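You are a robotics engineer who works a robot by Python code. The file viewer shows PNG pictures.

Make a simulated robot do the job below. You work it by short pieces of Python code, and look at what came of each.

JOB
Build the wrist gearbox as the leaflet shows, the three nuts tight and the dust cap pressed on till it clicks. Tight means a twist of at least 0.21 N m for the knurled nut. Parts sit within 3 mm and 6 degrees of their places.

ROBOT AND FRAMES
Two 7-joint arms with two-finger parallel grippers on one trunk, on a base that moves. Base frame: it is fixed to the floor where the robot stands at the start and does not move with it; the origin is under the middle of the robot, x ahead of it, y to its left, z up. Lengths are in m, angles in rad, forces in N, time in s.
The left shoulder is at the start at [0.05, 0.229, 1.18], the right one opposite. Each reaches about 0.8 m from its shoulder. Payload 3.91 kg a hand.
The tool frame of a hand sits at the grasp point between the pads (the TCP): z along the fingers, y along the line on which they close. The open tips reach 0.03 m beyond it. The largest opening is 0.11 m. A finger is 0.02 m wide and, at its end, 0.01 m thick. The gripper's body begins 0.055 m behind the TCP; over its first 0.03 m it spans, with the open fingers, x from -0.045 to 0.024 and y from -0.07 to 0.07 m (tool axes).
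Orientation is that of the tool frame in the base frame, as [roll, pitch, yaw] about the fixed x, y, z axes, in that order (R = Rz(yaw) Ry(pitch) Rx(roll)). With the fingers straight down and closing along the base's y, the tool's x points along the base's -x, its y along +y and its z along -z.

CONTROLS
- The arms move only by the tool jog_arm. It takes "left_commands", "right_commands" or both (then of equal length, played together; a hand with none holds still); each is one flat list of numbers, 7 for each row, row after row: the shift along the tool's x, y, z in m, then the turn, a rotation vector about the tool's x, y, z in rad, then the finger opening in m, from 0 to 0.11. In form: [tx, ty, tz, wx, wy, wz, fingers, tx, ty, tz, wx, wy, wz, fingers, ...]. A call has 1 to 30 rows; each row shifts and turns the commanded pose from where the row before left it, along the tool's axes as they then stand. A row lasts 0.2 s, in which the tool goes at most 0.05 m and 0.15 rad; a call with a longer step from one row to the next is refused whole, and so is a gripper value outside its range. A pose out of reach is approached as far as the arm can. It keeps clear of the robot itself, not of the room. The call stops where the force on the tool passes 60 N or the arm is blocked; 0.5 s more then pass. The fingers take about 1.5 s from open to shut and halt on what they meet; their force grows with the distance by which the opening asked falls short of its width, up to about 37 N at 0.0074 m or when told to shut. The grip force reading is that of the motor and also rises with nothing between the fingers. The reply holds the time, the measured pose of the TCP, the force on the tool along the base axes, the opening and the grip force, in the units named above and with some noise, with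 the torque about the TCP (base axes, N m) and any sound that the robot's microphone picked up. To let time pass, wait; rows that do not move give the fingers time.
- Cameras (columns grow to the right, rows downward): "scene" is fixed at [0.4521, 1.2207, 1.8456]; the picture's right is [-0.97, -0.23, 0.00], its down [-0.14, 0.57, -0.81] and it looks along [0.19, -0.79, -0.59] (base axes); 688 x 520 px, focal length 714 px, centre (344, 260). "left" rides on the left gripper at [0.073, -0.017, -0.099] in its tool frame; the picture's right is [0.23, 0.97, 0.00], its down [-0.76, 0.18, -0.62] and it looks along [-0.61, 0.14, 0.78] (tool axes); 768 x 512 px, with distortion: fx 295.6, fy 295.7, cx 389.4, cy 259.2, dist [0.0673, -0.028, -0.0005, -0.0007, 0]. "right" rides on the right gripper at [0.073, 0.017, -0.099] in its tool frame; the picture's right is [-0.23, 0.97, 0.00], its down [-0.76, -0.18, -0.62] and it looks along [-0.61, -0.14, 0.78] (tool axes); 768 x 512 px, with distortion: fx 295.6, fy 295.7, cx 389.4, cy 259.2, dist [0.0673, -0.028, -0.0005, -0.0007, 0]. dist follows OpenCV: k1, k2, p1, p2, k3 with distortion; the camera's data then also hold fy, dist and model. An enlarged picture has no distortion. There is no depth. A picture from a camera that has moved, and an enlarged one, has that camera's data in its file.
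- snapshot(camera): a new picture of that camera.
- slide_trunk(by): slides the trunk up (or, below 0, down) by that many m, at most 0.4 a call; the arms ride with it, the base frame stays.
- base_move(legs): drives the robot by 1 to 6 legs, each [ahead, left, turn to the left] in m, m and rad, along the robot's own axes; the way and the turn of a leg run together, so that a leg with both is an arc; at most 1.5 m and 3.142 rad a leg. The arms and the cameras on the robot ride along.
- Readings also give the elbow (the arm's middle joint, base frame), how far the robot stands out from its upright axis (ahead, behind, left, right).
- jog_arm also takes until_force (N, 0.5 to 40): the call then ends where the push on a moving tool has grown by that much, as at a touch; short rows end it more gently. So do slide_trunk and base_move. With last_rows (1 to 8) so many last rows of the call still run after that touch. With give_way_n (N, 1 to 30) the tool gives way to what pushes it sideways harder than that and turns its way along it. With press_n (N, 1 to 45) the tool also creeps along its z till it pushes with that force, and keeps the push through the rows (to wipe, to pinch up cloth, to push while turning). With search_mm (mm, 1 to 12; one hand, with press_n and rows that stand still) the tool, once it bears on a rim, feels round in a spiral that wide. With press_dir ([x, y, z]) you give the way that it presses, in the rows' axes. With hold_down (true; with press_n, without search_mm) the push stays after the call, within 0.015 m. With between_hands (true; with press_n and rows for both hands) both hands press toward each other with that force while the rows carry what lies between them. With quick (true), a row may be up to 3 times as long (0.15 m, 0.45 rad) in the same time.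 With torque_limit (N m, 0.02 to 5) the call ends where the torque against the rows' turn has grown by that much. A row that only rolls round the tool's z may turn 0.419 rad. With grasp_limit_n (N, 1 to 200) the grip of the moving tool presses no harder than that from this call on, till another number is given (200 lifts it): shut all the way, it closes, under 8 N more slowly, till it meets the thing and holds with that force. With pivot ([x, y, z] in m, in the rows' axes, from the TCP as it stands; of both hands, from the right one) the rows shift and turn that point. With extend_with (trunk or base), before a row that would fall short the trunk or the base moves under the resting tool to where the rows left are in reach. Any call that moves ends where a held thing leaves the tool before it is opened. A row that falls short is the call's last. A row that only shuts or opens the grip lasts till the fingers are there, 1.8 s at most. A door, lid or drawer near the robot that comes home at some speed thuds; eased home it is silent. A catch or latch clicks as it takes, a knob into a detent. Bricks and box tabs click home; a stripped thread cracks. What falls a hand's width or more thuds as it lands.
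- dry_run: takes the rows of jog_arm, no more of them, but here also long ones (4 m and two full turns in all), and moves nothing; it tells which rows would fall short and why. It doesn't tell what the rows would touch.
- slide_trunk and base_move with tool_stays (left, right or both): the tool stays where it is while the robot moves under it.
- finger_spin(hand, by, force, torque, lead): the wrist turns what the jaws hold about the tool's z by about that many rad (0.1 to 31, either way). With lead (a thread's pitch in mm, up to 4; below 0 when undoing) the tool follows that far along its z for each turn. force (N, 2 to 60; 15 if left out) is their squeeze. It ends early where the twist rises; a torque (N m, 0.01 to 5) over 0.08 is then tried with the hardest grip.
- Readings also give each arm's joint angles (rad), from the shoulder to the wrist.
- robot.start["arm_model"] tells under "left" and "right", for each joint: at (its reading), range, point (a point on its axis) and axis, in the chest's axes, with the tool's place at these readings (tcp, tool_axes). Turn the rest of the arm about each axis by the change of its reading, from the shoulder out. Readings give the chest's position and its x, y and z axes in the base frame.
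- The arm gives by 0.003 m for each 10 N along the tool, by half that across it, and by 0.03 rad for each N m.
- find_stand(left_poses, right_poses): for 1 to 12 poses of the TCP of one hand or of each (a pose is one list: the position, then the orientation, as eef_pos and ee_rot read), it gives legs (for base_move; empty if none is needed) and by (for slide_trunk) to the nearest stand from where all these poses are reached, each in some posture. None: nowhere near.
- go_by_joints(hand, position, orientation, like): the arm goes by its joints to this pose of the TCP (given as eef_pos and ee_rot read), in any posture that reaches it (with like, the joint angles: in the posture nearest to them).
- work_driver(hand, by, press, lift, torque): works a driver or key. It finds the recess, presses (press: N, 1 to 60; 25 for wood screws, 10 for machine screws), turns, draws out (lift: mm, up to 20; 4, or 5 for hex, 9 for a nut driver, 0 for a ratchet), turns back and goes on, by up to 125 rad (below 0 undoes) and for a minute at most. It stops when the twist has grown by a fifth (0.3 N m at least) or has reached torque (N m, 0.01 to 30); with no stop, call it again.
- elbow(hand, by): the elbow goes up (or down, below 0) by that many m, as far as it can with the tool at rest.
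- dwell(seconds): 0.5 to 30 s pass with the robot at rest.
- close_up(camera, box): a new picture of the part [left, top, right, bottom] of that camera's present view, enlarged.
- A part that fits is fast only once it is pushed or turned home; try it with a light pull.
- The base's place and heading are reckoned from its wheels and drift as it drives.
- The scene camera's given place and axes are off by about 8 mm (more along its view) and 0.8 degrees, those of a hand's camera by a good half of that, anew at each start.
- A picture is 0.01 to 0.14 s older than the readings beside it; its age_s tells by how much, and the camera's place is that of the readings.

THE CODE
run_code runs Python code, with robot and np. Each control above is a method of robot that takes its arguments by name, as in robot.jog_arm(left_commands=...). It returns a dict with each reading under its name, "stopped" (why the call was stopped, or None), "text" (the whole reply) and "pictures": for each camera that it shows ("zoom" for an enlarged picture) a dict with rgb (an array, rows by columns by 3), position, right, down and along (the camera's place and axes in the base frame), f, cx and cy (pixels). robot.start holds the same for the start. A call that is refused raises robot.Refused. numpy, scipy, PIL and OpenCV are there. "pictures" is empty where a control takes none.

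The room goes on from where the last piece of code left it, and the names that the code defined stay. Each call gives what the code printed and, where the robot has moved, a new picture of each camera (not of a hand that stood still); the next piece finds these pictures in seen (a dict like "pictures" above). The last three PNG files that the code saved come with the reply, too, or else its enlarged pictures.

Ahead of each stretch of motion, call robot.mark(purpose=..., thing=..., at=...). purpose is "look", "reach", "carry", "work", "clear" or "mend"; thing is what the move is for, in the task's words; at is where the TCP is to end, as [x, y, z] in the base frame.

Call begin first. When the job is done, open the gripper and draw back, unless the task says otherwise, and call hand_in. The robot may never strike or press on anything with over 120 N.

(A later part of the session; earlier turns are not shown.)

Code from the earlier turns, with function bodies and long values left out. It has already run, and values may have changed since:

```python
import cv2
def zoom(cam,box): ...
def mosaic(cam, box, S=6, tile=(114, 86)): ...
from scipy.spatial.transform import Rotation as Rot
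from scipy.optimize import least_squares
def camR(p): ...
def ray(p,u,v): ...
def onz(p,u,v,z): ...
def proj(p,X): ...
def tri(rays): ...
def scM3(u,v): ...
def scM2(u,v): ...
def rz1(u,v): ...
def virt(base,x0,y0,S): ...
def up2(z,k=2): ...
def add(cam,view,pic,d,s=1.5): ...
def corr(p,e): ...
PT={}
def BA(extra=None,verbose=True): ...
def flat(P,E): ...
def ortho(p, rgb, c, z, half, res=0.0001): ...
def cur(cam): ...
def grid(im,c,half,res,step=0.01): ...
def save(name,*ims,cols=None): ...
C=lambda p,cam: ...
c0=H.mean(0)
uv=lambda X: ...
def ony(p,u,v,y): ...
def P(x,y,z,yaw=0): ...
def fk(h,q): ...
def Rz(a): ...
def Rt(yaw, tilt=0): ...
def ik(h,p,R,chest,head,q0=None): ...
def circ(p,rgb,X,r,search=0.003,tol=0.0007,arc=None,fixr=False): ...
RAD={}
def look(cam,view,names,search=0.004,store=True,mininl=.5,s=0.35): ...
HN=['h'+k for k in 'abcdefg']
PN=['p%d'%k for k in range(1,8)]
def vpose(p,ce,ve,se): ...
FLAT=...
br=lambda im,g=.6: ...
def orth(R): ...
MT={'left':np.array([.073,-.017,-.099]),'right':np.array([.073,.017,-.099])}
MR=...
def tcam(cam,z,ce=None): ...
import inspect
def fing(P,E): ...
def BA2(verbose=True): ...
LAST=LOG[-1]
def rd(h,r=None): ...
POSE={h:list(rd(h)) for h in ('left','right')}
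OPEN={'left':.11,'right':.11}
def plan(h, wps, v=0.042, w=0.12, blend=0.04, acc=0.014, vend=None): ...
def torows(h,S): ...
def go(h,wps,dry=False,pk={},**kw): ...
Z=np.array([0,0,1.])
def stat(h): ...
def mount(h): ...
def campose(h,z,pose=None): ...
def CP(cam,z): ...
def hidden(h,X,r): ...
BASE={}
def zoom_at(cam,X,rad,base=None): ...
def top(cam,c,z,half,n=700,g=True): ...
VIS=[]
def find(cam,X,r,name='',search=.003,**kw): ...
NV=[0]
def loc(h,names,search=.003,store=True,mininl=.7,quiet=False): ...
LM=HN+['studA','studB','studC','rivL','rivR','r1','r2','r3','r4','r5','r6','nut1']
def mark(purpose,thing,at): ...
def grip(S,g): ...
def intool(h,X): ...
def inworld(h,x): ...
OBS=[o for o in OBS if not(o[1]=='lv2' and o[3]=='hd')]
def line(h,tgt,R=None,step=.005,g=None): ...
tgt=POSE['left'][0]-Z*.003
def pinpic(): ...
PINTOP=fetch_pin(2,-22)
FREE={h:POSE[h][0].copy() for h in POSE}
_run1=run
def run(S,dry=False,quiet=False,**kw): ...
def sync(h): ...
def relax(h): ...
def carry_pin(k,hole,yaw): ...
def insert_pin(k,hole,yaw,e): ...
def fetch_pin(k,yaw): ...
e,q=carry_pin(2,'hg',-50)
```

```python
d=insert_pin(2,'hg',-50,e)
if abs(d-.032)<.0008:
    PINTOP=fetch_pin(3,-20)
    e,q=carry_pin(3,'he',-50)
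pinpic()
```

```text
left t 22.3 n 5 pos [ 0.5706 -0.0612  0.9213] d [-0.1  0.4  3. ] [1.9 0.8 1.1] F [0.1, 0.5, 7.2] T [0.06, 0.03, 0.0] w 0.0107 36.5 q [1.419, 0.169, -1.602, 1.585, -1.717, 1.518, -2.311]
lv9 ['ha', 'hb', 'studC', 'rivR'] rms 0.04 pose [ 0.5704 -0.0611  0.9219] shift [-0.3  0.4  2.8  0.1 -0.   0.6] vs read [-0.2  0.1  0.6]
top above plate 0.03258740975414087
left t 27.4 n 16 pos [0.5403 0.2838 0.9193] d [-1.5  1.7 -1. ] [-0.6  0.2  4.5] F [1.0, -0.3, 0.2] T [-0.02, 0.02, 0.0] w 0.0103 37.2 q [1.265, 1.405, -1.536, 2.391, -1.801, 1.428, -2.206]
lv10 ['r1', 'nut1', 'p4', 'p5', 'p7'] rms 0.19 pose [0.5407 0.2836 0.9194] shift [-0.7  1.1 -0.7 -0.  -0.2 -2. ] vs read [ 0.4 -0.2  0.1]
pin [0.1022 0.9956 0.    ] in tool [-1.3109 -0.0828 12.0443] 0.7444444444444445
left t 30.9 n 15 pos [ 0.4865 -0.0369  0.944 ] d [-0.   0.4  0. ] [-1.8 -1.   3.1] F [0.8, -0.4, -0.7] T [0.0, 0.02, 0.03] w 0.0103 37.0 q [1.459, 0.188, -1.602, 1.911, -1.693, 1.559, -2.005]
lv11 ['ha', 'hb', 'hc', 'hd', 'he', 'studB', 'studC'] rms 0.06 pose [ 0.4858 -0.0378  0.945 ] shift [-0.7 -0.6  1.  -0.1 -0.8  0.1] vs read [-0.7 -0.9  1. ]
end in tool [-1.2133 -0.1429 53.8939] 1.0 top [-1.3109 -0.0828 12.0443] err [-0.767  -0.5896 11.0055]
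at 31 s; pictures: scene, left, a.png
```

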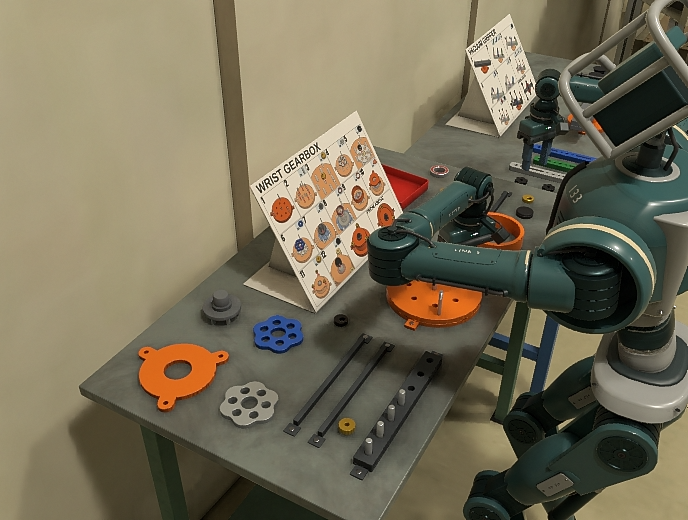

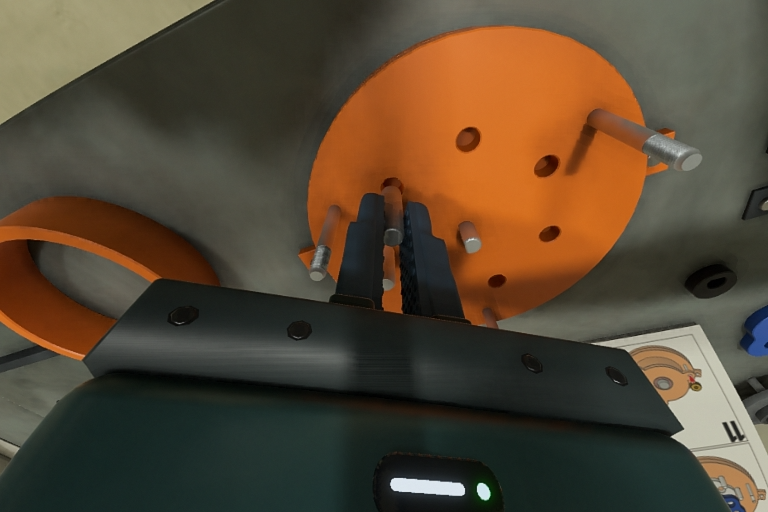

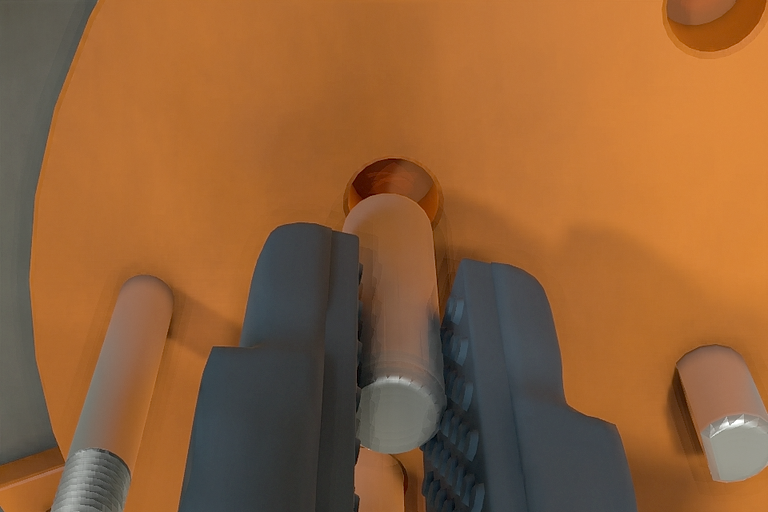

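```python
def pin_cycle(k,yawp,hole,yaw):
    global PINTOP,e
    PINTOP=fetch_pin(k,yawp)
    assert abs(PINTOP[0])<.004 and .009<LAST['left_gripper_width']<.0125
    e,q=carry_pin(k,hole,yaw)
    assert q>.8 and np.linalg.norm((e-PINTOP)[:2])<.0015
    d=insert_pin(k,hole,yaw,e)
    assert abs(d-.0322)<.001
d=insert_pin(3,'he',-50,e); assert abs(d-.0322)<.001
pin_cycle(4,-20,'ha',-45)
pin_cycle(5,-18,'hd',-45)
pinpic()
```

```text
left t 32.2 n 5 pos [ 0.4861 -0.037   0.9243] d [-0.6  0.3  3.2] [ 1.9  0.8 -4.9] F [-2.1, 3.0, 9.3] T [0.04, 0.08, 0.01] w 0.0103 37.2 q [1.426, 0.192, -1.637, 1.897, -1.735, 1.527, -2.026]
lv12 ['hb', 'hc', 'hd', 'studB'] rms 0.12 pose [ 0.4866 -0.037   0.9249] shift [ 0.1  0.1  3.  -0.9 -0.5  0.2] vs read [ 0.5 -0.   0.6]
top above plate 0.03274885326617827
left t 37.1 n 16 pos [0.5542 0.3225 0.921 ] d [0.8 0.  0.7] [4.1 0.7 1.5] F [0.8, 0.1, 1.0] T [0.01, 0.0, 0.0] w 0.0103 37.0 q [1.272, 1.525, -1.532, 2.339, -1.763, 1.398, -2.379]
lv13 ['nut1', 'p5', 'p6'] rms 0.08 pose [0.5538 0.3226 0.9202] shift [ 0.1  0.1 -0.3 -0.2  0.2 -0.4] vs read [-0.4  0.1 -0.8]
pin [0.0975 0.5687 0.    ] in tool [ 0.3224  0.2853 12.881 ] 0.5777777777777777
left t 40.5 n 15 pos [ 0.597  -0.02    0.9431] d [ 1.8  0.1 -1.7] [-1.  -3.3  5.8] F [-0.1, -0.3, -0.2] T [0.01, -0.01, -0.05] w 0.0103 36.6 q [1.457, 0.311, -1.564, 1.67, -1.684, 1.553, -2.281]
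lv14 ['ha', 'hb', 'rivR', 'r6'] rms 0.06 pose [ 0.5967 -0.0205  0.9441] shift [ 1.1 -0.4 -0.3  0.8 -0.3  0.8] vs read [-0.3 -0.5  1. ]
end in tool [ 0.3416 -0.1129 54.7308] 1.0 top [ 0.3224  0.2853 12.881 ] err [ 1.5687 -0.4508  9.2254]
left t 42.0 n 5 pos [ 0.5955 -0.0184  0.9247] d [0.2 1.7 2.7] [-2.5  2.5 -4.2] F [0.2, 0.1, 5.6] T [0.01, 0.02, -0.03] w 0.0103 36.9 q [1.426, 0.312, -1.585, 1.667, -1.712, 1.522, -2.292]
lv15 ['hb'] rms 0.00 pose [ 0.5955 -0.0196  0.9227] shift [ 0.2  0.1  0.1  0.  -0.  -0. ] vs read [ 0.  -1.2 -2. ]
top above plate 0.02973907799379727
Traceback (most recent call last):
  File "code30", line 11, in <module>
    pin_cycle(4,-20,'ha',-45)
    ~~~~~~~~~^^^^^^^^^^^^^^^^
  File "code30", line 9, in pin_cycle
    assert abs(d-.0322)<.001
           ^^^^^^^^^^^^^^^^^
AssertionError
at 42 s; pictures: scene, left, 359_zoom.png, 362_zoom.png, 363_zoom.png
```

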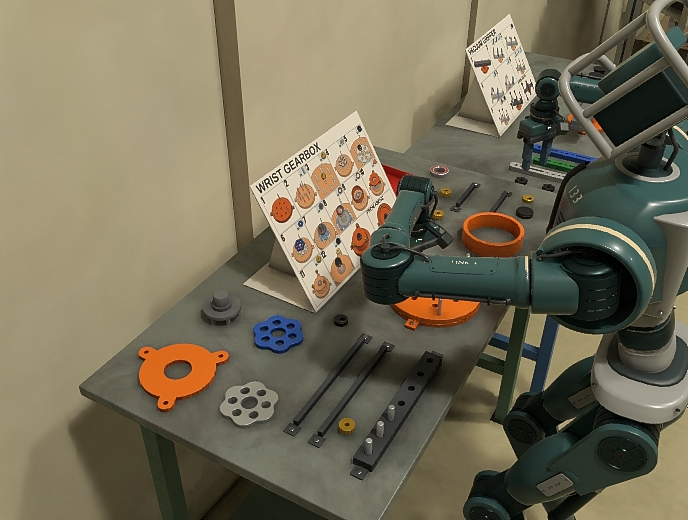

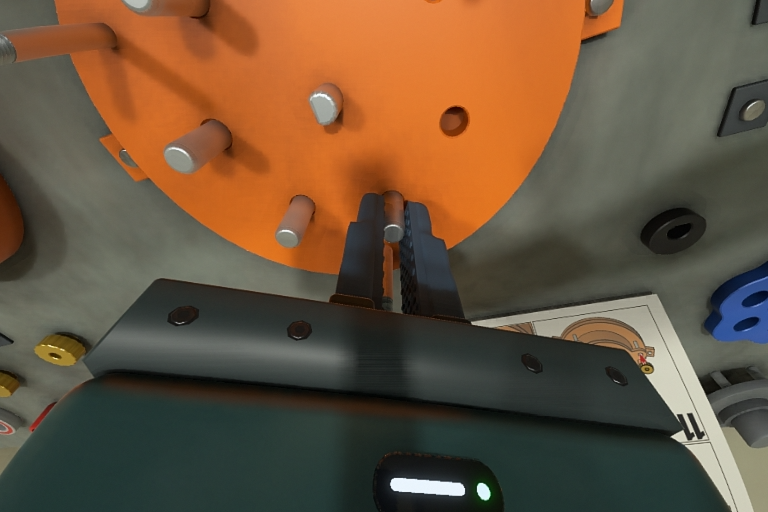

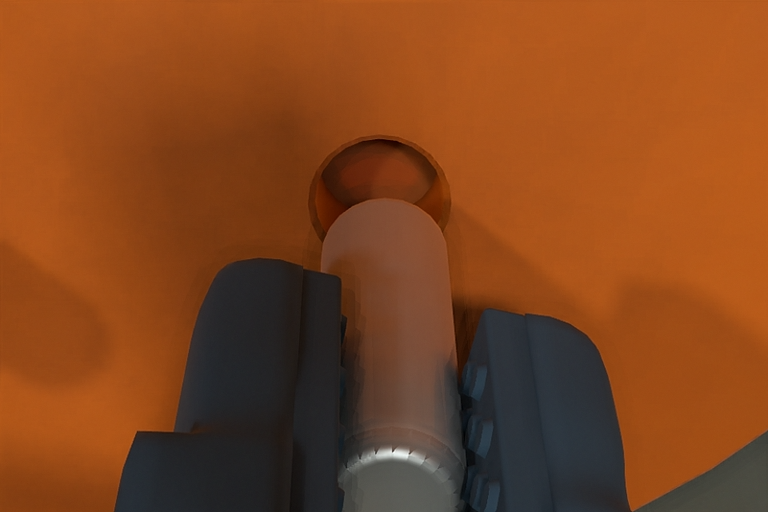

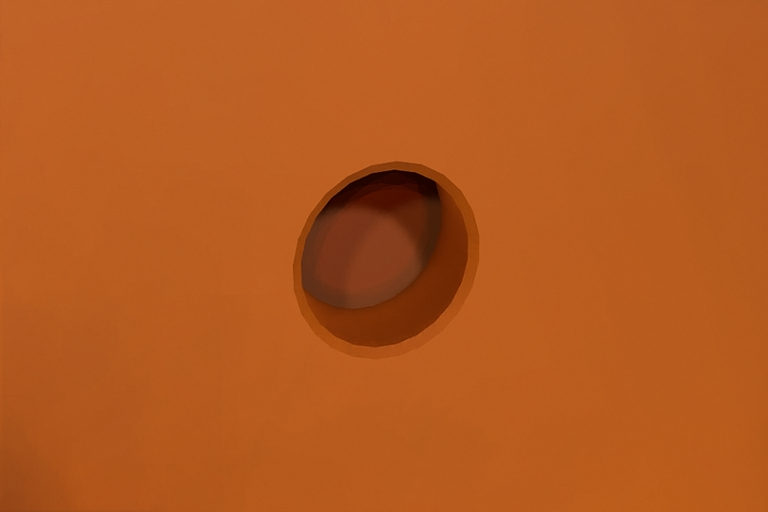

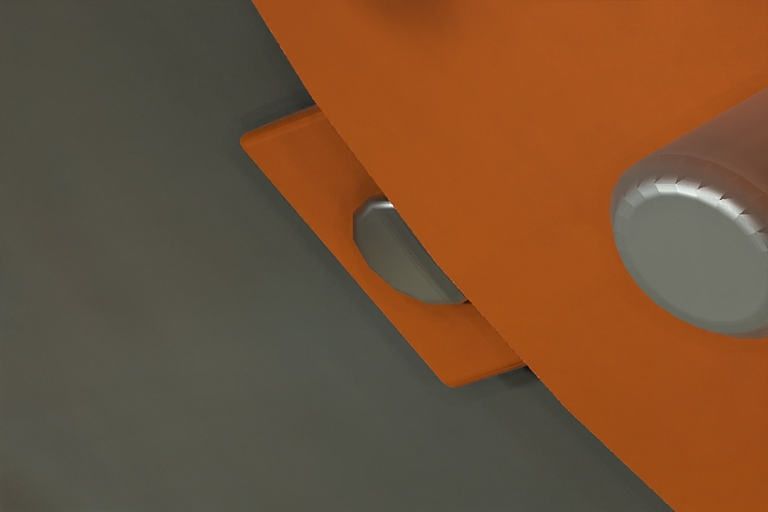

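```python
src=inspect.getsource if False else None
def loc(h,names,search=.003,store=True,mininl=.7,quiet=False):
    if h not in BASE: BASE[h]=cur(h)
    b=BASE[h]; F={}; pe,Re=rd(h); Rc=orth(camR(b))@MR[h].T; R0=orth(Re+Rc); pr=(pe+np.array(b['position'])-R0@MT[h])/2
    if np.linalg.norm(POSE[h][0]-pr)>.002 and search<=.003: POSE[h][0]=(POSE[h][0]+2*pr)/3
    POSE[h][1]=R0; pc=CP(h,b)
    for n in names:
        X=PT[n]; c=(X-pc['position'])@camR(pc)
        if c[2]<.03 or np.hypot(*c[:2])/c[2]>1.45: continue
        u=proj(pc,X)[0]
        if not(14<u[0]<754 and 14<u[1]<498) or hidden(h,X,RAD[n]+.001)>1: continue
        f=find(h,X,RAD[n],n,search)
        if f and f['inl']>=mininl and abs(f['r']-RAD[n])<.0004: F[n]=f
    p0=POSE[h][0]
    def pose(x): return [pr+x[:3],Rot.from_rotvec(x[3:]).as_matrix()@R0]
    def e(x,n): f=F[n]; q=campose(h,f['z'],pose(x)); return (proj(q,PT[n])[0]-f['uv'])/f['z']['f']*np.linalg.norm(PT[n]-q['position'])
    for it in range(2):
        s=least_squares(lambda x:np.concatenate([e(x,n)/(.0003 if n[0] in 'qp' else .00015) for n in F]+[x/np.array([max(.001,search/3)]*3+[.0012]*3)]),np.zeros(6),x_scale=1e-3,loss='soft_l1')
        for n in [n for n in F if np.linalg.norm(e(s.x,n))>.0007]: 
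            if not quiet: print('drop',n,e(s.x,n)*1e3)
            del F[n]
    POSE[h]=pose(s.x); NV[0]+=1; view=h[0]+'v%d'%NV[0]
    if store and len(F)>=3:
        pos=pr+R0@MT[h]; Rv=R0@MR[h]
        for n,f in F.items():
            q=dict(f['z']); q['position']=pos; q['right'],q['down'],q['along']=Rv.T
            OBS.append((h,view,q,n,*f['uv'],q['f']*np.hypot(.0003,(.00016 if n[0] in 'qp' else .00008)/np.linalg.norm(PT[n]-pos))))
    if not quiet: print(view,list(F),'rms %.2f'%(np.sqrt(np.mean([e(s.x,n)@e(s.x,n) for n in F]))*1e3 if F else 0),'pose',POSE[h][0],'vs read',np.round(s.x*1e3,1))
    return F
for k in 'abcdefg': PT['q'+k]=PT['h'+k]+Z*.0323; RAD['q'+k]=.0049
FLAT.append((['q'+k for k in 'abcdefg'],2e-4))
LM+=['qf','qg','qe','bcam']
loc('left',LM); print(inworld('left',PINTOP)[2]-PT['ha'][2]); save('a.png',*VIS,cols=6)
BA2()
```

```text
lv16 ['hb', 'rivR', 'qf', 'qg', 'bcam'] rms 0.27 pose [ 0.5947 -0.0196  0.9254] vs read [-0.1 -0.4  0.2 -0.2 -0.   1.1]
0.03243163693181683
chi2 94.68477517255758 dof 501 fingers 1.9969757567067987 [array([ 9.5809, 55.1811, 30.0112]), array([ 22.7955,  25.0296, -62.8976]), array([ 22.7727,  45.6887, -62.8865])]
scene [-0.06  2.18 14.36 -1.55  6.01 -4.27] sd [1.68 1.91 2.19 1.2  1.07 1.05]
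left [-1.72  0.44 -1.08  1.25  2.12  3.14] sd [0.13 0.33 1.06 1.03 0.77 0.71]
right [-0.73  3.51  0.02  0.69 -0.02  2.81] sd [0.14 0.35 1.05 1.36 0.91 0.84]
lv5 [ 0.03  0.04  0.6  -0.08 -0.38  1.03] rms 0.21
lv7 [-0.49  0.18 -0.74 -0.03 -0.58  0.51] rms 0.39
lv8 [ 0.73 -0.07  0.15 -0.11 -0.18  0.25] rms 0.17
lv9 [ 0.13 -0.31  0.04  0.34  0.4  -0.52] rms 0.14
lv10 [-0.3   0.04  0.2   0.06 -0.32  1.29] rms 0.31
lv11 [-0.52  0.38 -0.05 -0.13  0.44  0.09] rms 0.23
lv12 [ 0.26  0.31  0.43 -0.68 -0.12 -0.26] rms 0.36
lv13 [ 0.   -0.09  0.34  0.44 -0.16  0.14] rms 0.38
lv14 [ 0.28  0.19 -0.69  0.07  0.55 -0.01] rms 0.15
lv16 [-0.3   0.06 -0.09 -0.04  0.14 -0.98] rms 0.17
stands {'0': array([-0.0006,  0.0017,  0.0014]), 'A': array([0., 0., 0.])} ha [ 0.5949 -0.0198  0.8798] sd [0.6046 0.3907 1.0955]
at 42 s; pictures: a.png
```

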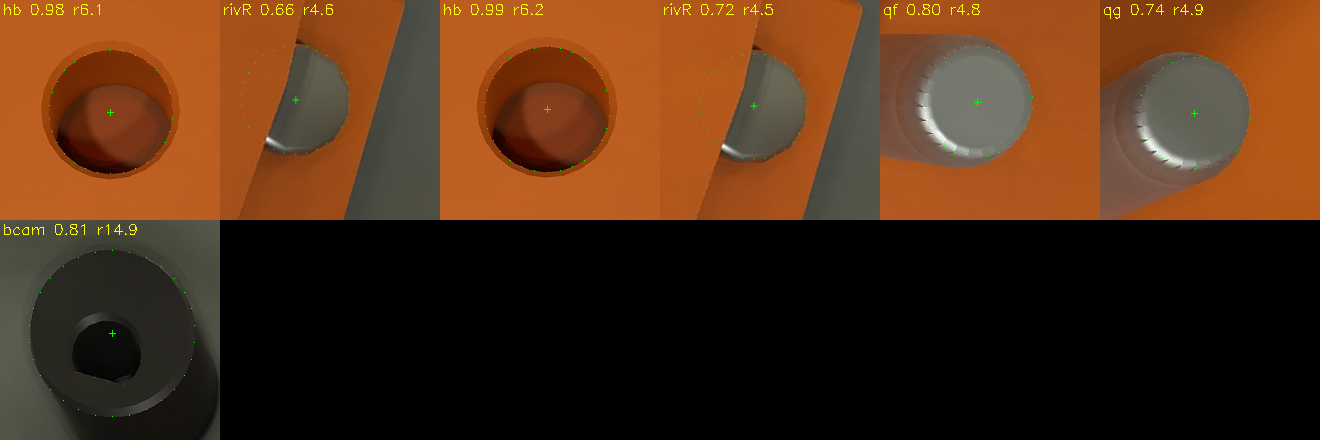

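```python
LM+=['qa']
pin_cycle(5,-18,'hd',-45); LM+=['qd']
pin_cycle(6,-16,'hb',-40); LM+=['qb']
pin_cycle(7,-14,'hc',-50)
pinpic()
```

```text
left t 47.3 n 17 pos [0.5633 0.363  0.9213] d [-1.5 -0.1  1.1] [ 0.6 -0.2 -1.4] F [0.1, 0.8, 0.3] T [0.03, -0.01, -0.01] w 0.0104 37.2 q [1.267, 1.632, -1.524, 2.281, -1.728, 1.365, -2.51]
lv17 ['r2', 'p6', 'p7'] rms 0.40 pose [0.5633 0.3625 0.9211] vs read [ 0.4 -0.  -0.2 -0.6  0.1 -0.1]
pin [-0.3248 -1.1241  0.    ] in tool [-1.3482 -0.1364 13.9618] 0.7
left t 51.0 n 16 pos [0.4893 0.0124 0.9456] d [0.3 1.1 0. ] [-1.7 -5.4  1.8] F [-0.9, -0.1, -0.3] T [-0.01, -0.01, 0.01] w 0.0104 36.8 q [1.443, 0.349, -1.593, 2.075, -1.712, 1.571, -1.916]
lv18 ['hc', 'hd', 'studB', 'rivL', 'r1', 'r5', 'r6', 'qe'] rms 0.30 pose [0.4889 0.0118 0.9459] vs read [-0.   0.  -0.4 -0.8 -0.5  1.2]
end in tool [-1.2814  0.0427 55.8115] 1.0 top [-1.3482 -0.1364 13.9618] err [ 0.1327  0.4339 10.3228]
left t 52.3 n 5 pos [0.4881 0.012  0.9265] d [-0.9  0.8  3.8] [ 2.4  8.9 -6.2] F [-2.0, 0.8, 9.5] T [0.04, 0.08, -0.01] w 0.0104 37.1 q [1.408, 0.349, -1.627, 2.051, -1.749, 1.543, -1.944]
drop qe [-0.7207 -0.1945]
lv19 ['hc', 'studB', 'rivL', 'r1', 'r5'] rms 0.21 pose [0.49   0.0116 0.9259] vs read [ 1.4 -0.3 -0.9 -0.2 -0.9  2.3]
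top above plate 0.03217797062746375
left t 57.6 n 17 pos [0.5774 0.4042 0.9206] d [1.1 0.9 0.2] [-3.9 -4.1 -1.3] F [-0.1, -0.1, 0.9] T [-0.01, 0.02, -0.03] w 0.0105 37.0 q [1.314, 1.709, -1.576, 2.187, -1.696, 1.332, -2.648]
lv20 ['r2', 'p7'] rms 0.27 pose [0.5768 0.4038 0.9203] vs read [ 0.  -0.2 -0.3 -0.3  0.1 -0. ]
pin [-0.025   0.3767  0.    ] in tool [ 0.5664 -0.1396 12.8556] 0.6444444444444445
left t 61.2 n 16 pos [0.5765 0.0249 0.9439] d [-0.2  0.2 -0.6] [4.9 5.  4.5] F [-0.5, 0.1, -0.7] T [0.01, -0.01, 0.0] w 0.0105 37.3 q [1.436, 0.45, -1.557, 1.864, -1.695, 1.567, -2.142]
lv21 ['hc', 'studB', 'rivL', 'rivR', 'r5', 'r6', 'qf', 'qg', 'qe', 'bcam'] rms 0.17 pose [0.577  0.0247 0.9441] vs read [ 0.5 -0.2  0.6  0.2 -0.5  0.2]
end in tool [ 0.7587 -0.0927 54.7068] 1.0 top [ 0.5664 -0.1396 12.8556] err [-0.1618  0.2542  9.5814]
left t 63.0 n 5 pos [0.5768 0.0259 0.9256] d [-0.1  1.2  3.9] [ 0.8  1.9 -4.5] F [-2.4, -0.2, 0.4] T [-0.03, 0.08, 0.02] w 0.0105 37.0 q [1.407, 0.454, -1.58, 1.861, -1.735, 1.534, -2.152]
!! stopped in row 5 (left hand): the force on the tool changed by as much as was asked; the commanded pose now lies on the row's line, as far along as the tool got ["stopped in row 5 (left hand): the force on the tool changed by as much as was asked; the commanded pose now lies on the row's line, as far along as the tool got"]
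lv22 ['hc', 'studB', 'rivL', 'r5', 'r6', 'qf', 'qe', 'bcam'] rms 0.13 pose [0.5766 0.0249 0.9262] vs read [ 0.1 -0.8  0.5 -0.6 -0.2 -0.3]
top above plate 0.03350252242016949
Traceback (most recent call last):
  File "code32", line 4, in <module>
    pin_cycle(6,-16,'hb',-40); LM+=['qb']
    ~~~~~~~~~^^^^^^^^^^^^^^^^
  File "code30", line 9, in pin_cycle
    assert abs(d-.0322)<.001
           ^^^^^^^^^^^^^^^^^
AssertionError
at 63 s; pictures: scene, left, 428_zoom.png, 429_zoom.png, 430_zoom.png
```

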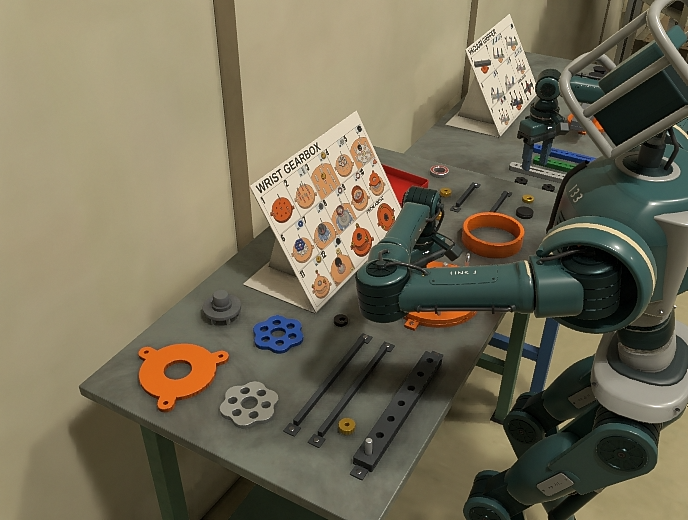

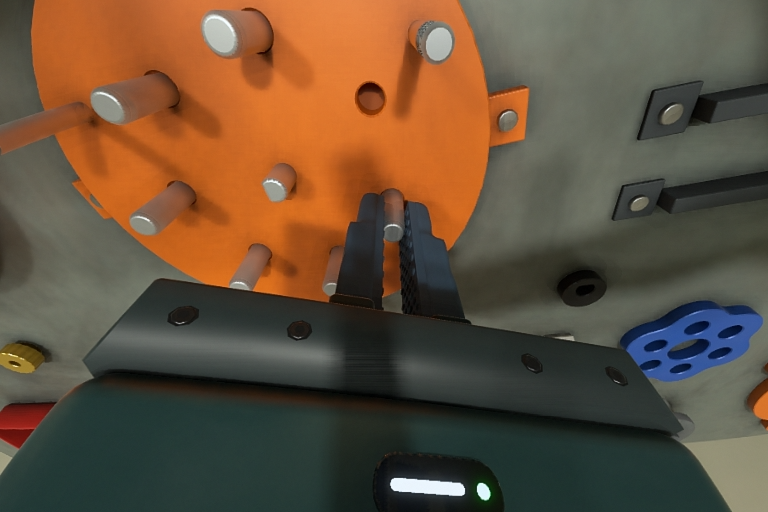

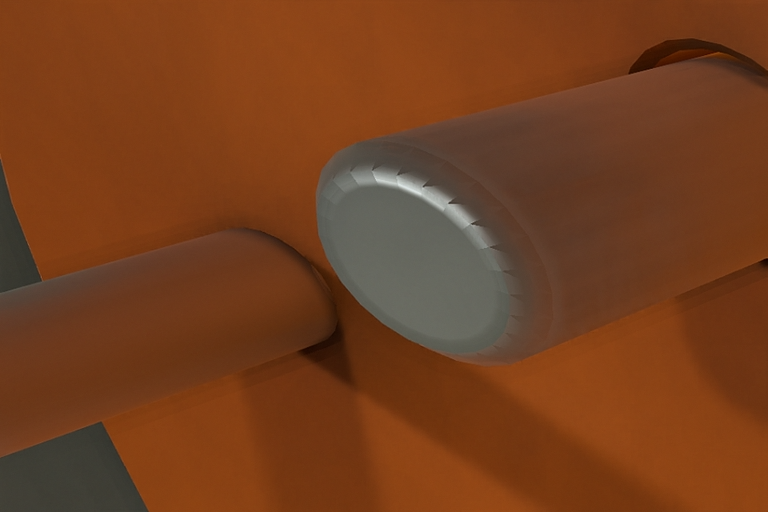

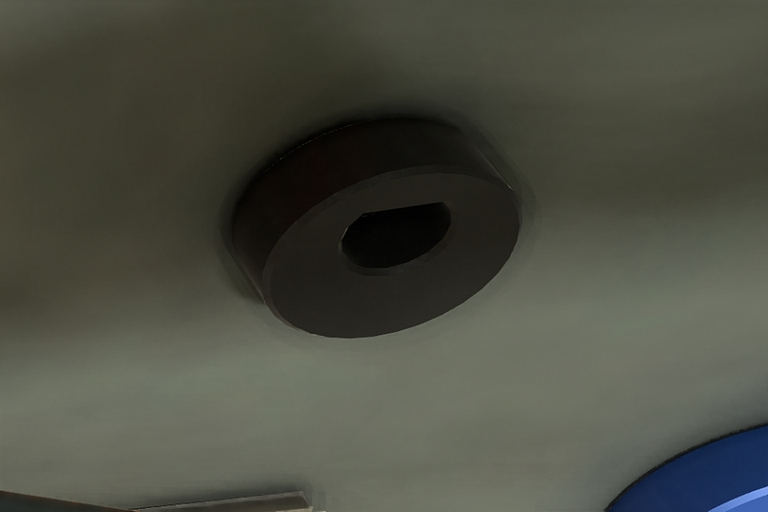

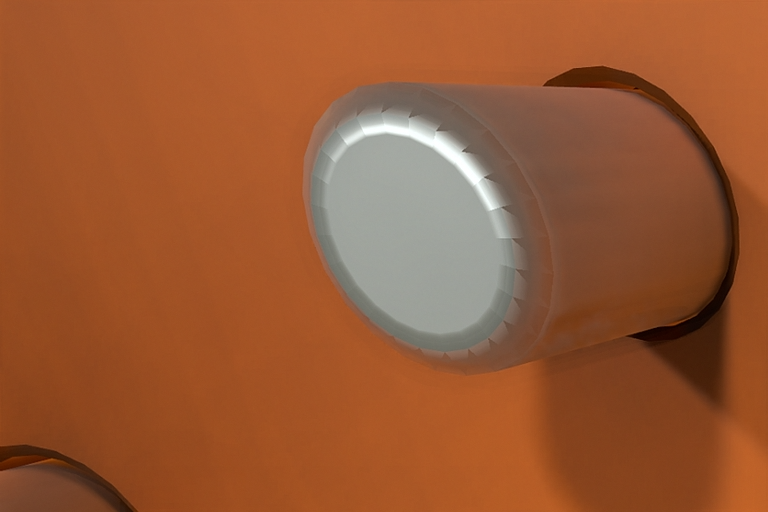

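```python
sync('left'); LM+=['qb']
PINTOP=fetch_pin(7,-14)
assert abs(PINTOP[0])<.004
e,q=carry_pin(7,'hc',-50)
assert q>.8 and np.linalg.norm((e-PINTOP)[:2])<.0015
d=insert_pin(7,'hc',-50,e)
pinpic()
```

```text
left t 68.0 n 18 pos [0.5875 0.443  0.9217] d [-0.5 -0.8  1.3] [2.3 2.5 3.8] F [0.7, -0.1, 0.2] T [0.0, -0.03, -0.01] w 0.0103 36.8 q [1.285, 1.758, -1.539, 2.087, -1.651, 1.33, -2.759]
lv23 ['nut1'] rms 0.01 pose [0.5875 0.444  0.9211] vs read [ 0.6  0.1  0.4 -0.  -0.1  0. ]
pin [0.2597 0.042  0.    ] in tool [-0.7598  0.0148 13.7418] 0.7555555555555555
left t 71.7 n 17 pos [0.5291 0.0395 0.9462] d [0.  0.4 0.8] [-0.8 -5.3 -2.9] F [0.3, 0.5, -0.2] T [-0.01, -0.02, 0.02] w 0.0103 36.8 q [1.368, 0.475, -1.504, 2.056, -1.749, 1.632, -2.169]
lv24 ['hc', 'studB', 'rivL', 'r5', 'r6', 'qe', 'bcam', 'qd'] rms 0.18 pose [0.5285 0.0391 0.9466] vs read [-0.2  0.   0.9 -0.5  0.7 -1. ]
end in tool [-0.5508 -0.0996 55.5907] 1.0 top [-0.7598  0.0148 13.7418] err [-0.5681  0.1015 11.1795]
left t 73.6 n 5 pos [0.5286 0.0399 0.9263] d [-0.7  0.9  3.7] [-2.3  2.7  5.1] F [-0.2, -0.2, 1.6] T [0.04, 0.04, -0.03] w 0.0103 37.2 q [1.333, 0.478, -1.532, 2.04, -1.789, 1.599, -2.176]
!! stopped in row 5 (left hand): the force on the tool changed by as much as was asked; the commanded pose now lies on the row's line, as far along as the tool got ["stopped in row 5 (left hand): the force on the tool changed by as much as was asked; the commanded pose now lies on the row's line, as far along as the tool got"]
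lv25 ['studB', 'rivL', 'r5', 'qe', 'bcam', 'qd'] rms 0.18 pose [0.5289 0.0392 0.9269] vs read [ 0.4  0.   0.5 -0.2  0.1 -0.7]
top above plate 0.03337424071132278
at 74 s; pictures: scene, left, a.png
```

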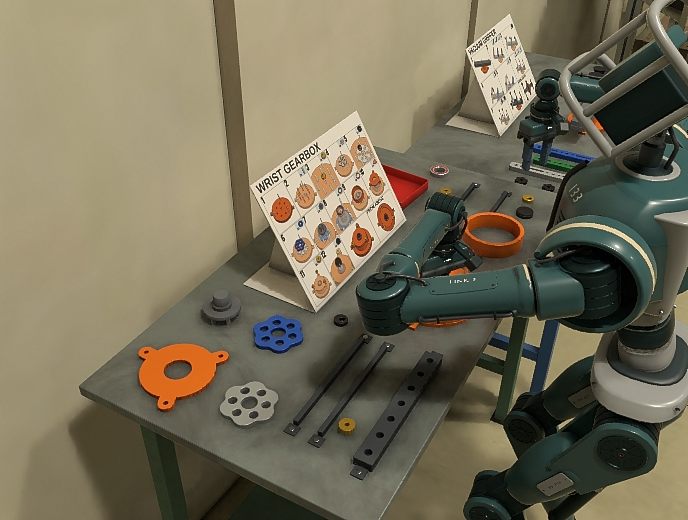

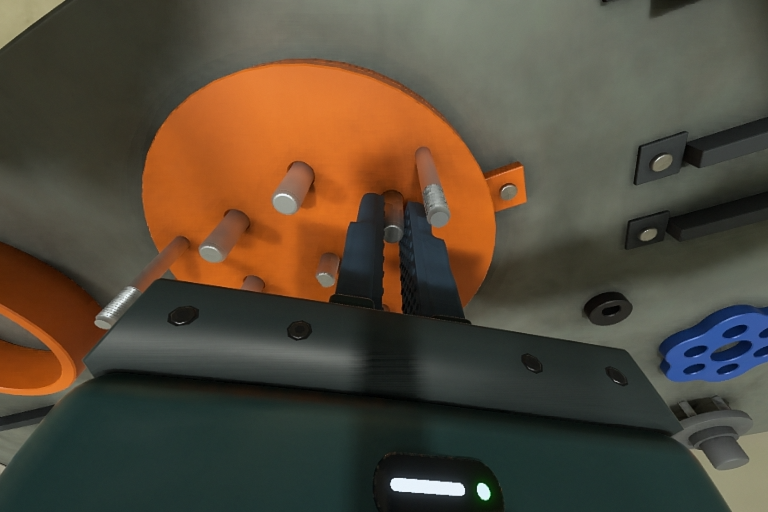

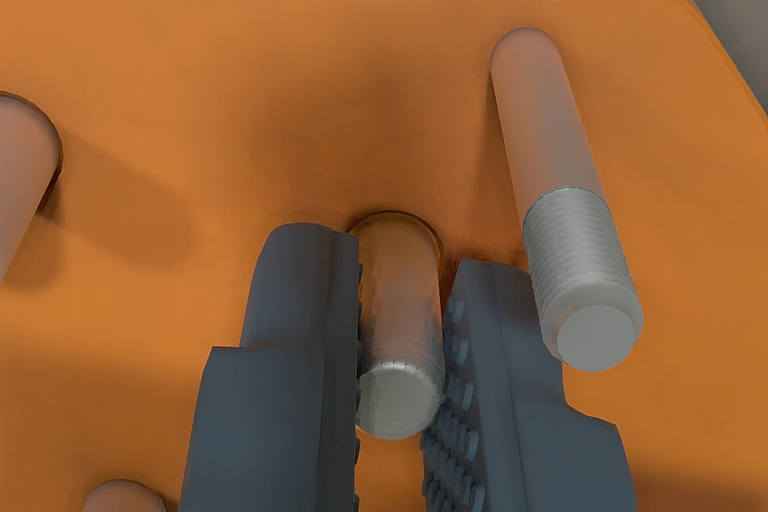

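```python
LM.remove('hc') if 'hc' in LM else None
LM+=['qc']; BA2(False)
def frame():
    global c0,AX
    H=np.array([PT[n] for n in HN]); c0=H.mean(0); a=np.arctan2(*(H-c0)[:,[1,0]].T)
    AX=np.degrees(np.angle(np.exp(7j*(a-np.radians(-106))).mean())/7)-106
    S=np.array([PT['stud'+k] for k in 'ABC']); b=np.arctan2(*(S-S.mean(0))[:,[1,0]].T)
    print('c0',c0,'R',np.linalg.norm(H-c0,axis=1).mean(),'AX',AX,'studs',S.mean(0),np.degrees(b),np.linalg.norm(S-S.mean(0),axis=1))
frame()
dirv=lambda a:np.array([np.cos(np.radians(a)),np.sin(np.radians(a)),0])
BASE.clear(); VIS.clear()
loc('right',['ycam','nut3','cap'],store=False)
f=find('right',PT['ycam'],.015,'ycam'); print(f['X'],f['r'])
g=find('right',f['X']-.004*dirv(-50),.0063,'hole',arc=(130-115,130+115),search=.002); print(g['X'],g['r'],g['inl']); d=f['X']-g['X']; print(np.linalg.norm(d),np.degrees(np.arctan2(d[1],d[0])))
save('a.png',top('right',f['X'],f['X'][2],.018,700),top('scene',PT['gc'],PT['gc'][2],.06,700))
save('b.png',*VIS)
print({n:PT[n] for n in ('gc','g1','g2','g3','bc','b1','b2','bcam','ycam','r1','nut1')})
```

```text
c0 [ 0.539  -0.0167  0.8797] R 0.056010804494459235 AX -106.02889887282959 studs [ 0.539  -0.0166  0.9418] [ -16.0308  104.006  -136.0721] [0.0852 0.0851 0.0851]
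rv26 ['ycam', 'nut3'] rms 0.01 pose [ 0.3493 -0.483   0.9901] vs read [ 0.1 -0.7 -0.1 -0.1  0.1 -0. ]
[ 0.3502 -0.4791  0.8677] 0.014931721812988439
[ 0.3476 -0.4762  0.8677] 0.0062065150546919716 0.9857142857142858
0.003926833392190081 -49.65761119272482
{'gc': array([0.8215, 0.3786, 0.8677]), 'g1': array([0.7906, 0.3765, 0.8678]), 'g2': array([0.8043, 0.4043, 0.8678]), 'g3': array([0.8078, 0.3507, 0.8678]), 'bc': array([0.8283, 0.1849, 0.8677]), 'b1': array([0.7974, 0.1885, 0.8678]), 'b2': array([0.8095, 0.16  , 0.8677]), 'bcam': array([0.7151, 0.1137, 0.8678]), 'ycam': array([ 0.3502, -0.4792,  0.8677]), 'r1': array([0.5097, 0.1698, 0.8643]), 'nut1': array([0.6372, 0.3914, 0.8738])}
at 74 s; pictures: a.png, b.png
```

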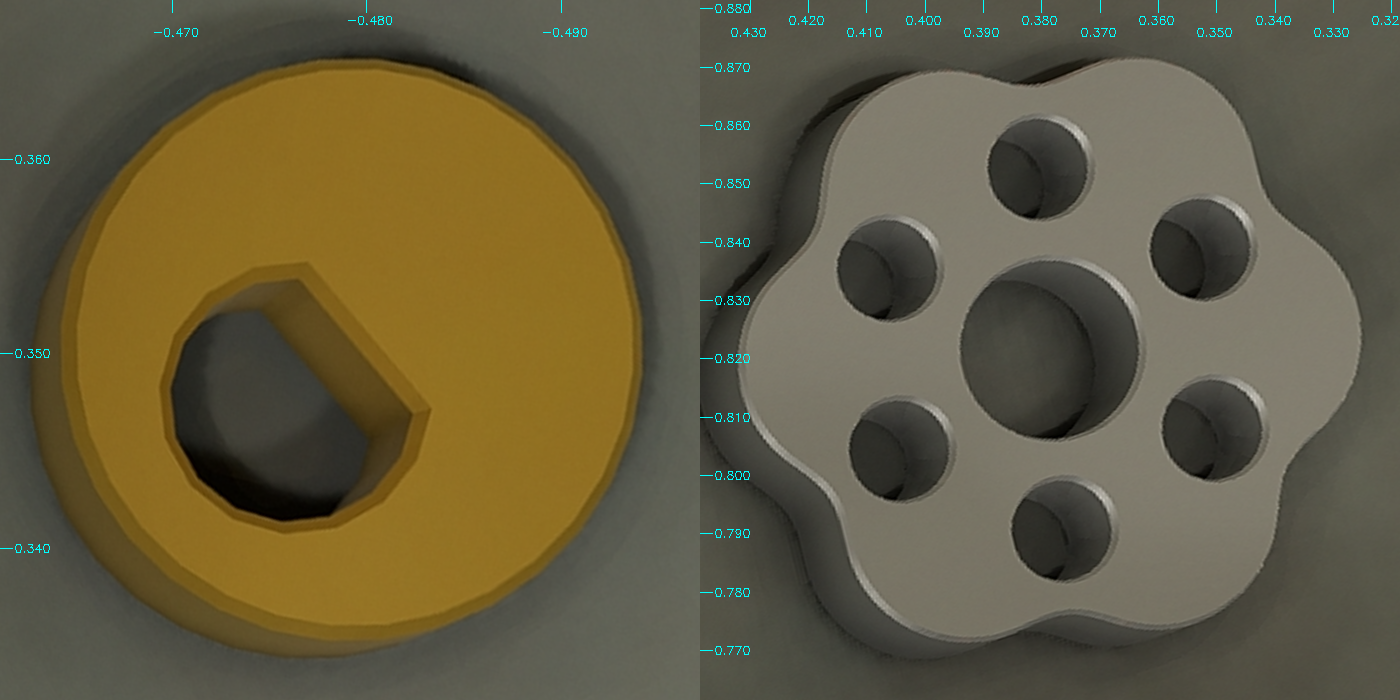

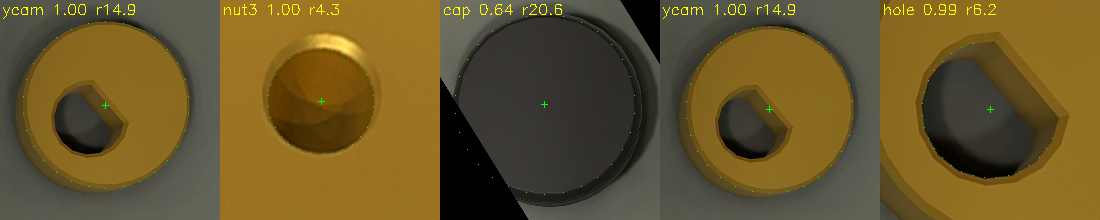

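```python
def cyclo(n=1440,R=.056,Rr=.0065,e=.004,N=7):
    t=np.linspace(0,2*np.pi,n,endpoint=False); z=R*np.exp(1j*t)-e*np.exp(1j*N*t); dz=1j*R*np.exp(1j*t)-1j*N*e*np.exp(1j*N*t)
    return z+Rr*1j*dz/abs(dz)   # valley at angle 0
CY=cyclo(); print(abs(CY).min(),abs(CY).max())
pins=.056*np.exp(2j*np.pi*np.arange(7)/7)
for nm,prof,cen in (('grey',CY+.004,.004),('blue',CY*np.exp(1j*np.pi/6)-.004,-.004)):
    out=[]
    for phi in range(0,180,2):
        w=np.exp(-1j*np.radians(phi)); pr=prof*w; pp=pins*w; cc=cen*w
        for s in np.arange(-.025,.0251,.0005):
            m=abs(pr.imag-s)<.0095; a=pr[m][pr[m].real.argmax()]; b=pr[m][pr[m].real.argmin()]
            marg=.0095-max(abs(a.imag-s),abs(b.imag-s)); wd=a.real-b.real
            cl=min(min(np.hypot(max(abs(p.imag-s)-.011,0),max(a.real-p.real,0)) for p in pp if p.real>0),min(np.hypot(max(abs(p.imag-s)-.011,0),max(p.real-b.real,0)) for p in pp if p.real<0))-.006
            if marg>.002 and cl>.001 and abs(a.imag-b.imag)<.006: out.append((min(marg,cl),phi,s*1e3,(s-cc.imag)*1e3,wd*1e3,marg*1e3,cl*1e3,(a.imag-b.imag)*1e3,((a.imag+b.imag)/2-cc.imag)*1e3))
    best={}
    for o in out:
        if o[1] not in best or o[0]>best[o[1]][0]: best[o[1]]=o
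    print(nm,'phi s s_rel width padmargin clear skew off')
    for k in sorted(best): print('  ',np.round(best[k][1:],1))
```

```text
0.04549999999999999 0.053500000000000006
grey phi s s_rel width padmargin clear skew off
   [60.  11.5 15.  98.4  8.2  2.8  0.  16.2]
   [62.  11.5 15.  98.3  7.3  4.8 -2.  16.2]
   [64.  11.5 15.1 98.2  6.4  6.4 -3.9 16.2]
   [66.  12.5 16.2 98.1  6.4  6.3 -5.9 16. ]
   [ 88.   -9.5  -5.5 107.    3.    3.    2.    0. ]
   [ 90.   -9.   -5.  107.    4.5   4.5  -0.    0. ]
   [ 92.   -9.5  -5.5 107.    3.    3.   -2.    0. ]
   [114.   12.5  16.2  98.1   6.4   6.3   5.9  16. ]
   [116.   11.5  15.1  98.2   6.4   6.4   3.9  16.2]
   [118.   11.5  15.   98.3   7.3   4.8   2.   16.2]
   [120.   11.5  15.   98.4   8.2   2.8   0.   16.2]
blue phi s s_rel width padmargin clear skew off
   [ 34.  -11.5 -13.7  98.2   5.    2.6  -3.9 -16.2]
   [ 36.  -11.5 -13.9  98.1   4.4   4.4  -5.9 -16. ]
   [ 60.   10.5   7.  107.    2.5   1.8   0.   -0. ]
   [ 62.    9.5   6.  107.    2.5   2.8  -2.    0. ]
   [ 64.    8.    4.4 106.8   2.8   3.2  -4.7  -0. ]
   [ 84.  -12.  -16.   98.1   6.5   1.7   5.9 -16. ]
   [ 86.  -12.  -16.   98.2   7.3   3.6   3.9 -16.2]
   [ 88.  -12.  -16.   98.3   8.3   5.4   2.  -16.2]
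   [ 90.  -12.  -16.   98.4   9.3   7.1   0.  -16.2]
   [ 92.  -12.  -16.   98.3   8.3   5.4  -2.  -16.2]
   [ 94.  -12.  -16.   98.2   7.3   3.6  -3.9 -16.2]
   [ 96.  -12.  -16.   98.1   6.5   1.7  -5.9 -16. ]
   [116.    8.    4.4 106.8   2.8   3.2   4.7  -0. ]
   [118.    9.5   6.  107.    2.5   2.8   2.    0. ]
   [120.   10.5   7.  107.    2.5   1.8   0.    0. ]
   [144.  -11.5 -13.9  98.1   4.4   4.4   5.9 -16. ]
   [146.  -11.5 -13.7  98.2   5.    2.6   3.9 -16.2]
at 74 s; pictures: none, as the robot has not moved
```

```python
ZT=0.858
sync('left'); p,R=POSE['left']
mark('clear','pin 7',p); run({'left':[(p,R,.022)]},quiet=True); relax('left'); p=POSE['left'][0]
YG=63.9; gh=PT['gc']*[1,1,0]-.005*dirv(YG)+Z*.912
SL=plan('left',[(p*[1,1,0]+Z*1.0,R,.024),(gh*[1,1,0]+Z*1.0,Rt(YG),.11),(gh,Rt(YG),.11)],blend=.04,vend=.01)
yt=PT['ycam']*[1,1,0]+Z*(ZT+.032)
SR=grip(plan('right',[(yt+Z*.04,Rt(-50),.046),(yt,Rt(-50),.044)],vend=.008),0.0)
SR=[SR[0]]*0+[(POSE['right'][0],POSE['right'][1],OPEN['right'])]*(len(SL)-len(SR))+SR
run({'left':SL,'right':SR},dry=True)
mark('reach','yellow cam (right), grey disc (left)',yt)
run({'left':SL,'right':SR})
PT['gc'],GA=PT['gc'],3.9
loc('left',['r3','r4','r5','r6','r2','nut1','gc','g1','g2','g3','bc','b1','b2','cB','cC','cover','bcam']); sync('left')
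loc('right',['nut2','nut3','cap']); sync('right')
save('a.png',br(zoom('right',[300,130,480,260])['rgb'],.8),br(zoom('left',[230,90,560,300])['rgb'],.8))
```

```text
23 every row is in reach
left t 79.2 n 23 pos [0.8195 0.3725 0.9105] d [ 0.2 -1.6 -1.5] [ 1.5 -3.7 -2.7] F [-0.6, -0.1, 0.4] T [-0.01, -0.03, 0.0] w 0.1077 0.1 q [1.316, 0.956, -1.384, 1.091, -1.691, 1.48, -1.623]
right t 79.2 n 23 pos [ 0.3516 -0.4793  0.8913] d [ 1.4 -0.1  1.3] [-1.9 -0.8 -2.9] F [1.0, 0.0, 2.0] T [0.03, -0.01, 0.04] w 0.0285 37.0 q [1.614, 1.667, -1.92, 1.883, 1.468, -1.279, 0.827]
lv27 ['r3', 'r4', 'gc', 'g1', 'g2', 'g3', 'cC', 'cover'] rms 0.10 pose [0.8211 0.3704 0.9115] vs read [ 1.  -1.   0.6 -0.5 -0.2  0.6]
rv28 [] rms 0.00 pose [ 0.3519 -0.479   0.8906] vs read [0. 0. 0. 0. 0. 0.]
at 79 s; pictures: scene, right, left, a.png
```

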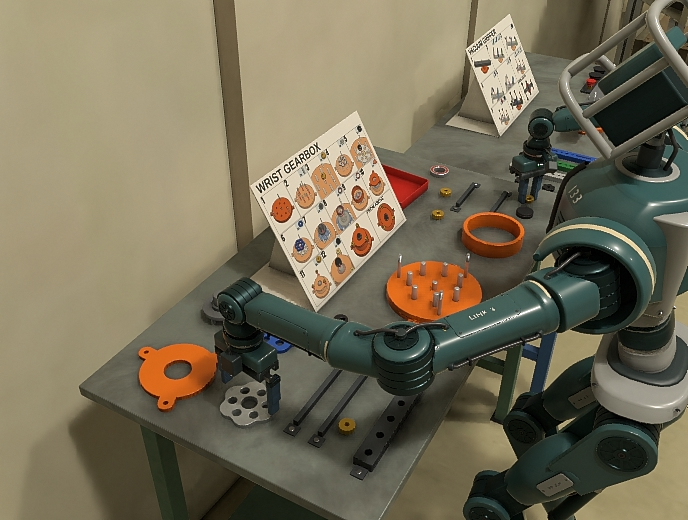

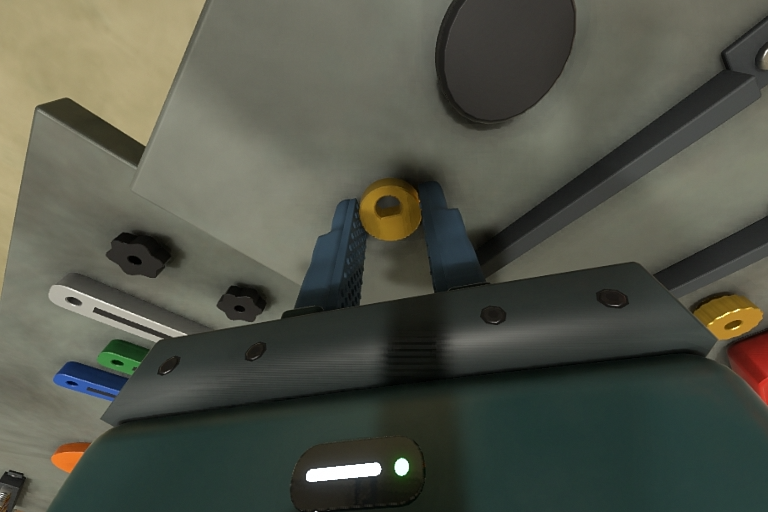

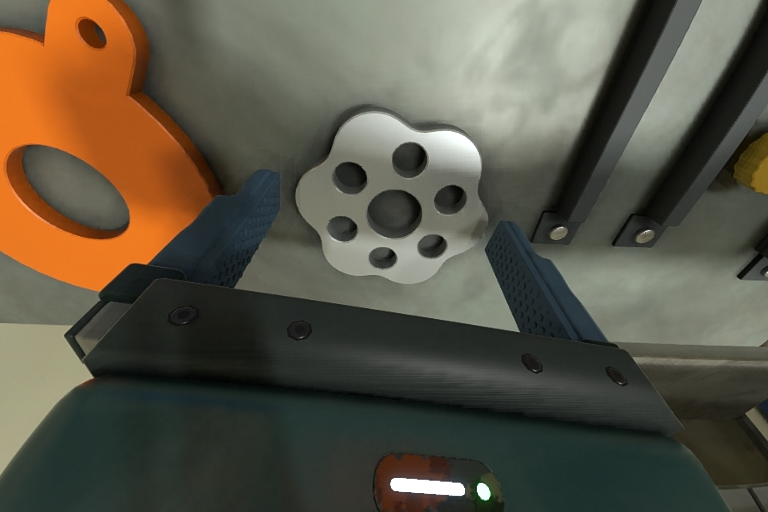

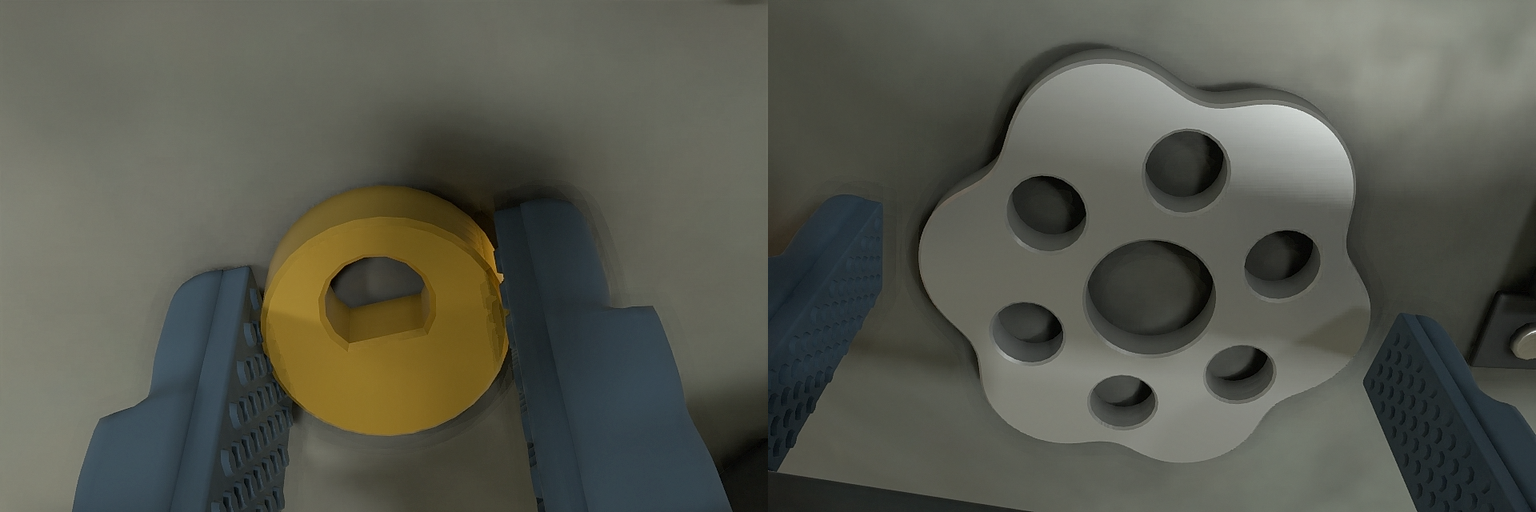

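```python
def ttop(h,c,half,n=700):
    # ortho view in the tool frame, plane z=c[2]; up = -x (away from camera), left = +y
    zz=zoom_at(h,inworld(h,c),half); q=tcam(h,zz); g=(np.arange(n)-(n-1)/2)*2*half/n
    X=c[0]+g[:,None]+0*g[None,:]; Y=c[1]-g[None,:]+0*g[:,None]
    uv=proj(q,np.stack([X.ravel(),Y.ravel(),np.full(X.size,c[2])],1)).astype(np.float32)
    return cv2.remap(zz['rgb'],uv[:,0].reshape(n,n),uv[:,1].reshape(n,n),cv2.INTER_CUBIC)
VIS.clear(); h='right'
for zt in (.021,.023,.025):
    f=find(h,inworld(h,[0,0,zt]),.01493,'cam',arc=(-50-75,-50+75)); f2=find(h,f['X'],.01493,'cam',search=.001); print(zt,intool(h,f['X'])*1e3,f['r'],f['inl'],intool(h,f2['X'])*1e3,f2['r'],f2['inl'])
g=find(h,inworld(h,[.005,0,.023]),.0062,'hole',arc=(130-115,130+115),search=.002); print(intool(h,g['X'])*1e3,g['r'],g['inl'])
save('a.png',br(ttop(h,np.array([0,0,.0223]),.018),.8)); save('b.png',*VIS)
```

```text
0.021 [ 1.4981  0.0714 20.9968] 0.014631939424828998 1.0 [ 1.6465  0.0938 20.9965] 0.014736491977854642 0.8444444444444444
0.023 [ 0.3978 -0.1544 22.9993] 0.014901688020287967 0.9857142857142858 [ 0.5106 -0.1639 22.999 ] 0.014977187911802166 0.8444444444444444
0.025 [-0.7531 -0.408  25.0019] 0.015134428594733542 0.9857142857142858 [-0.6132 -0.4134 25.0016] 0.015229525974116993 0.8333333333333334
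[ 4.4612 -0.2062 23.0013] 0.006242989812667365 1.0
at 79 s; pictures: a.png, b.png
```

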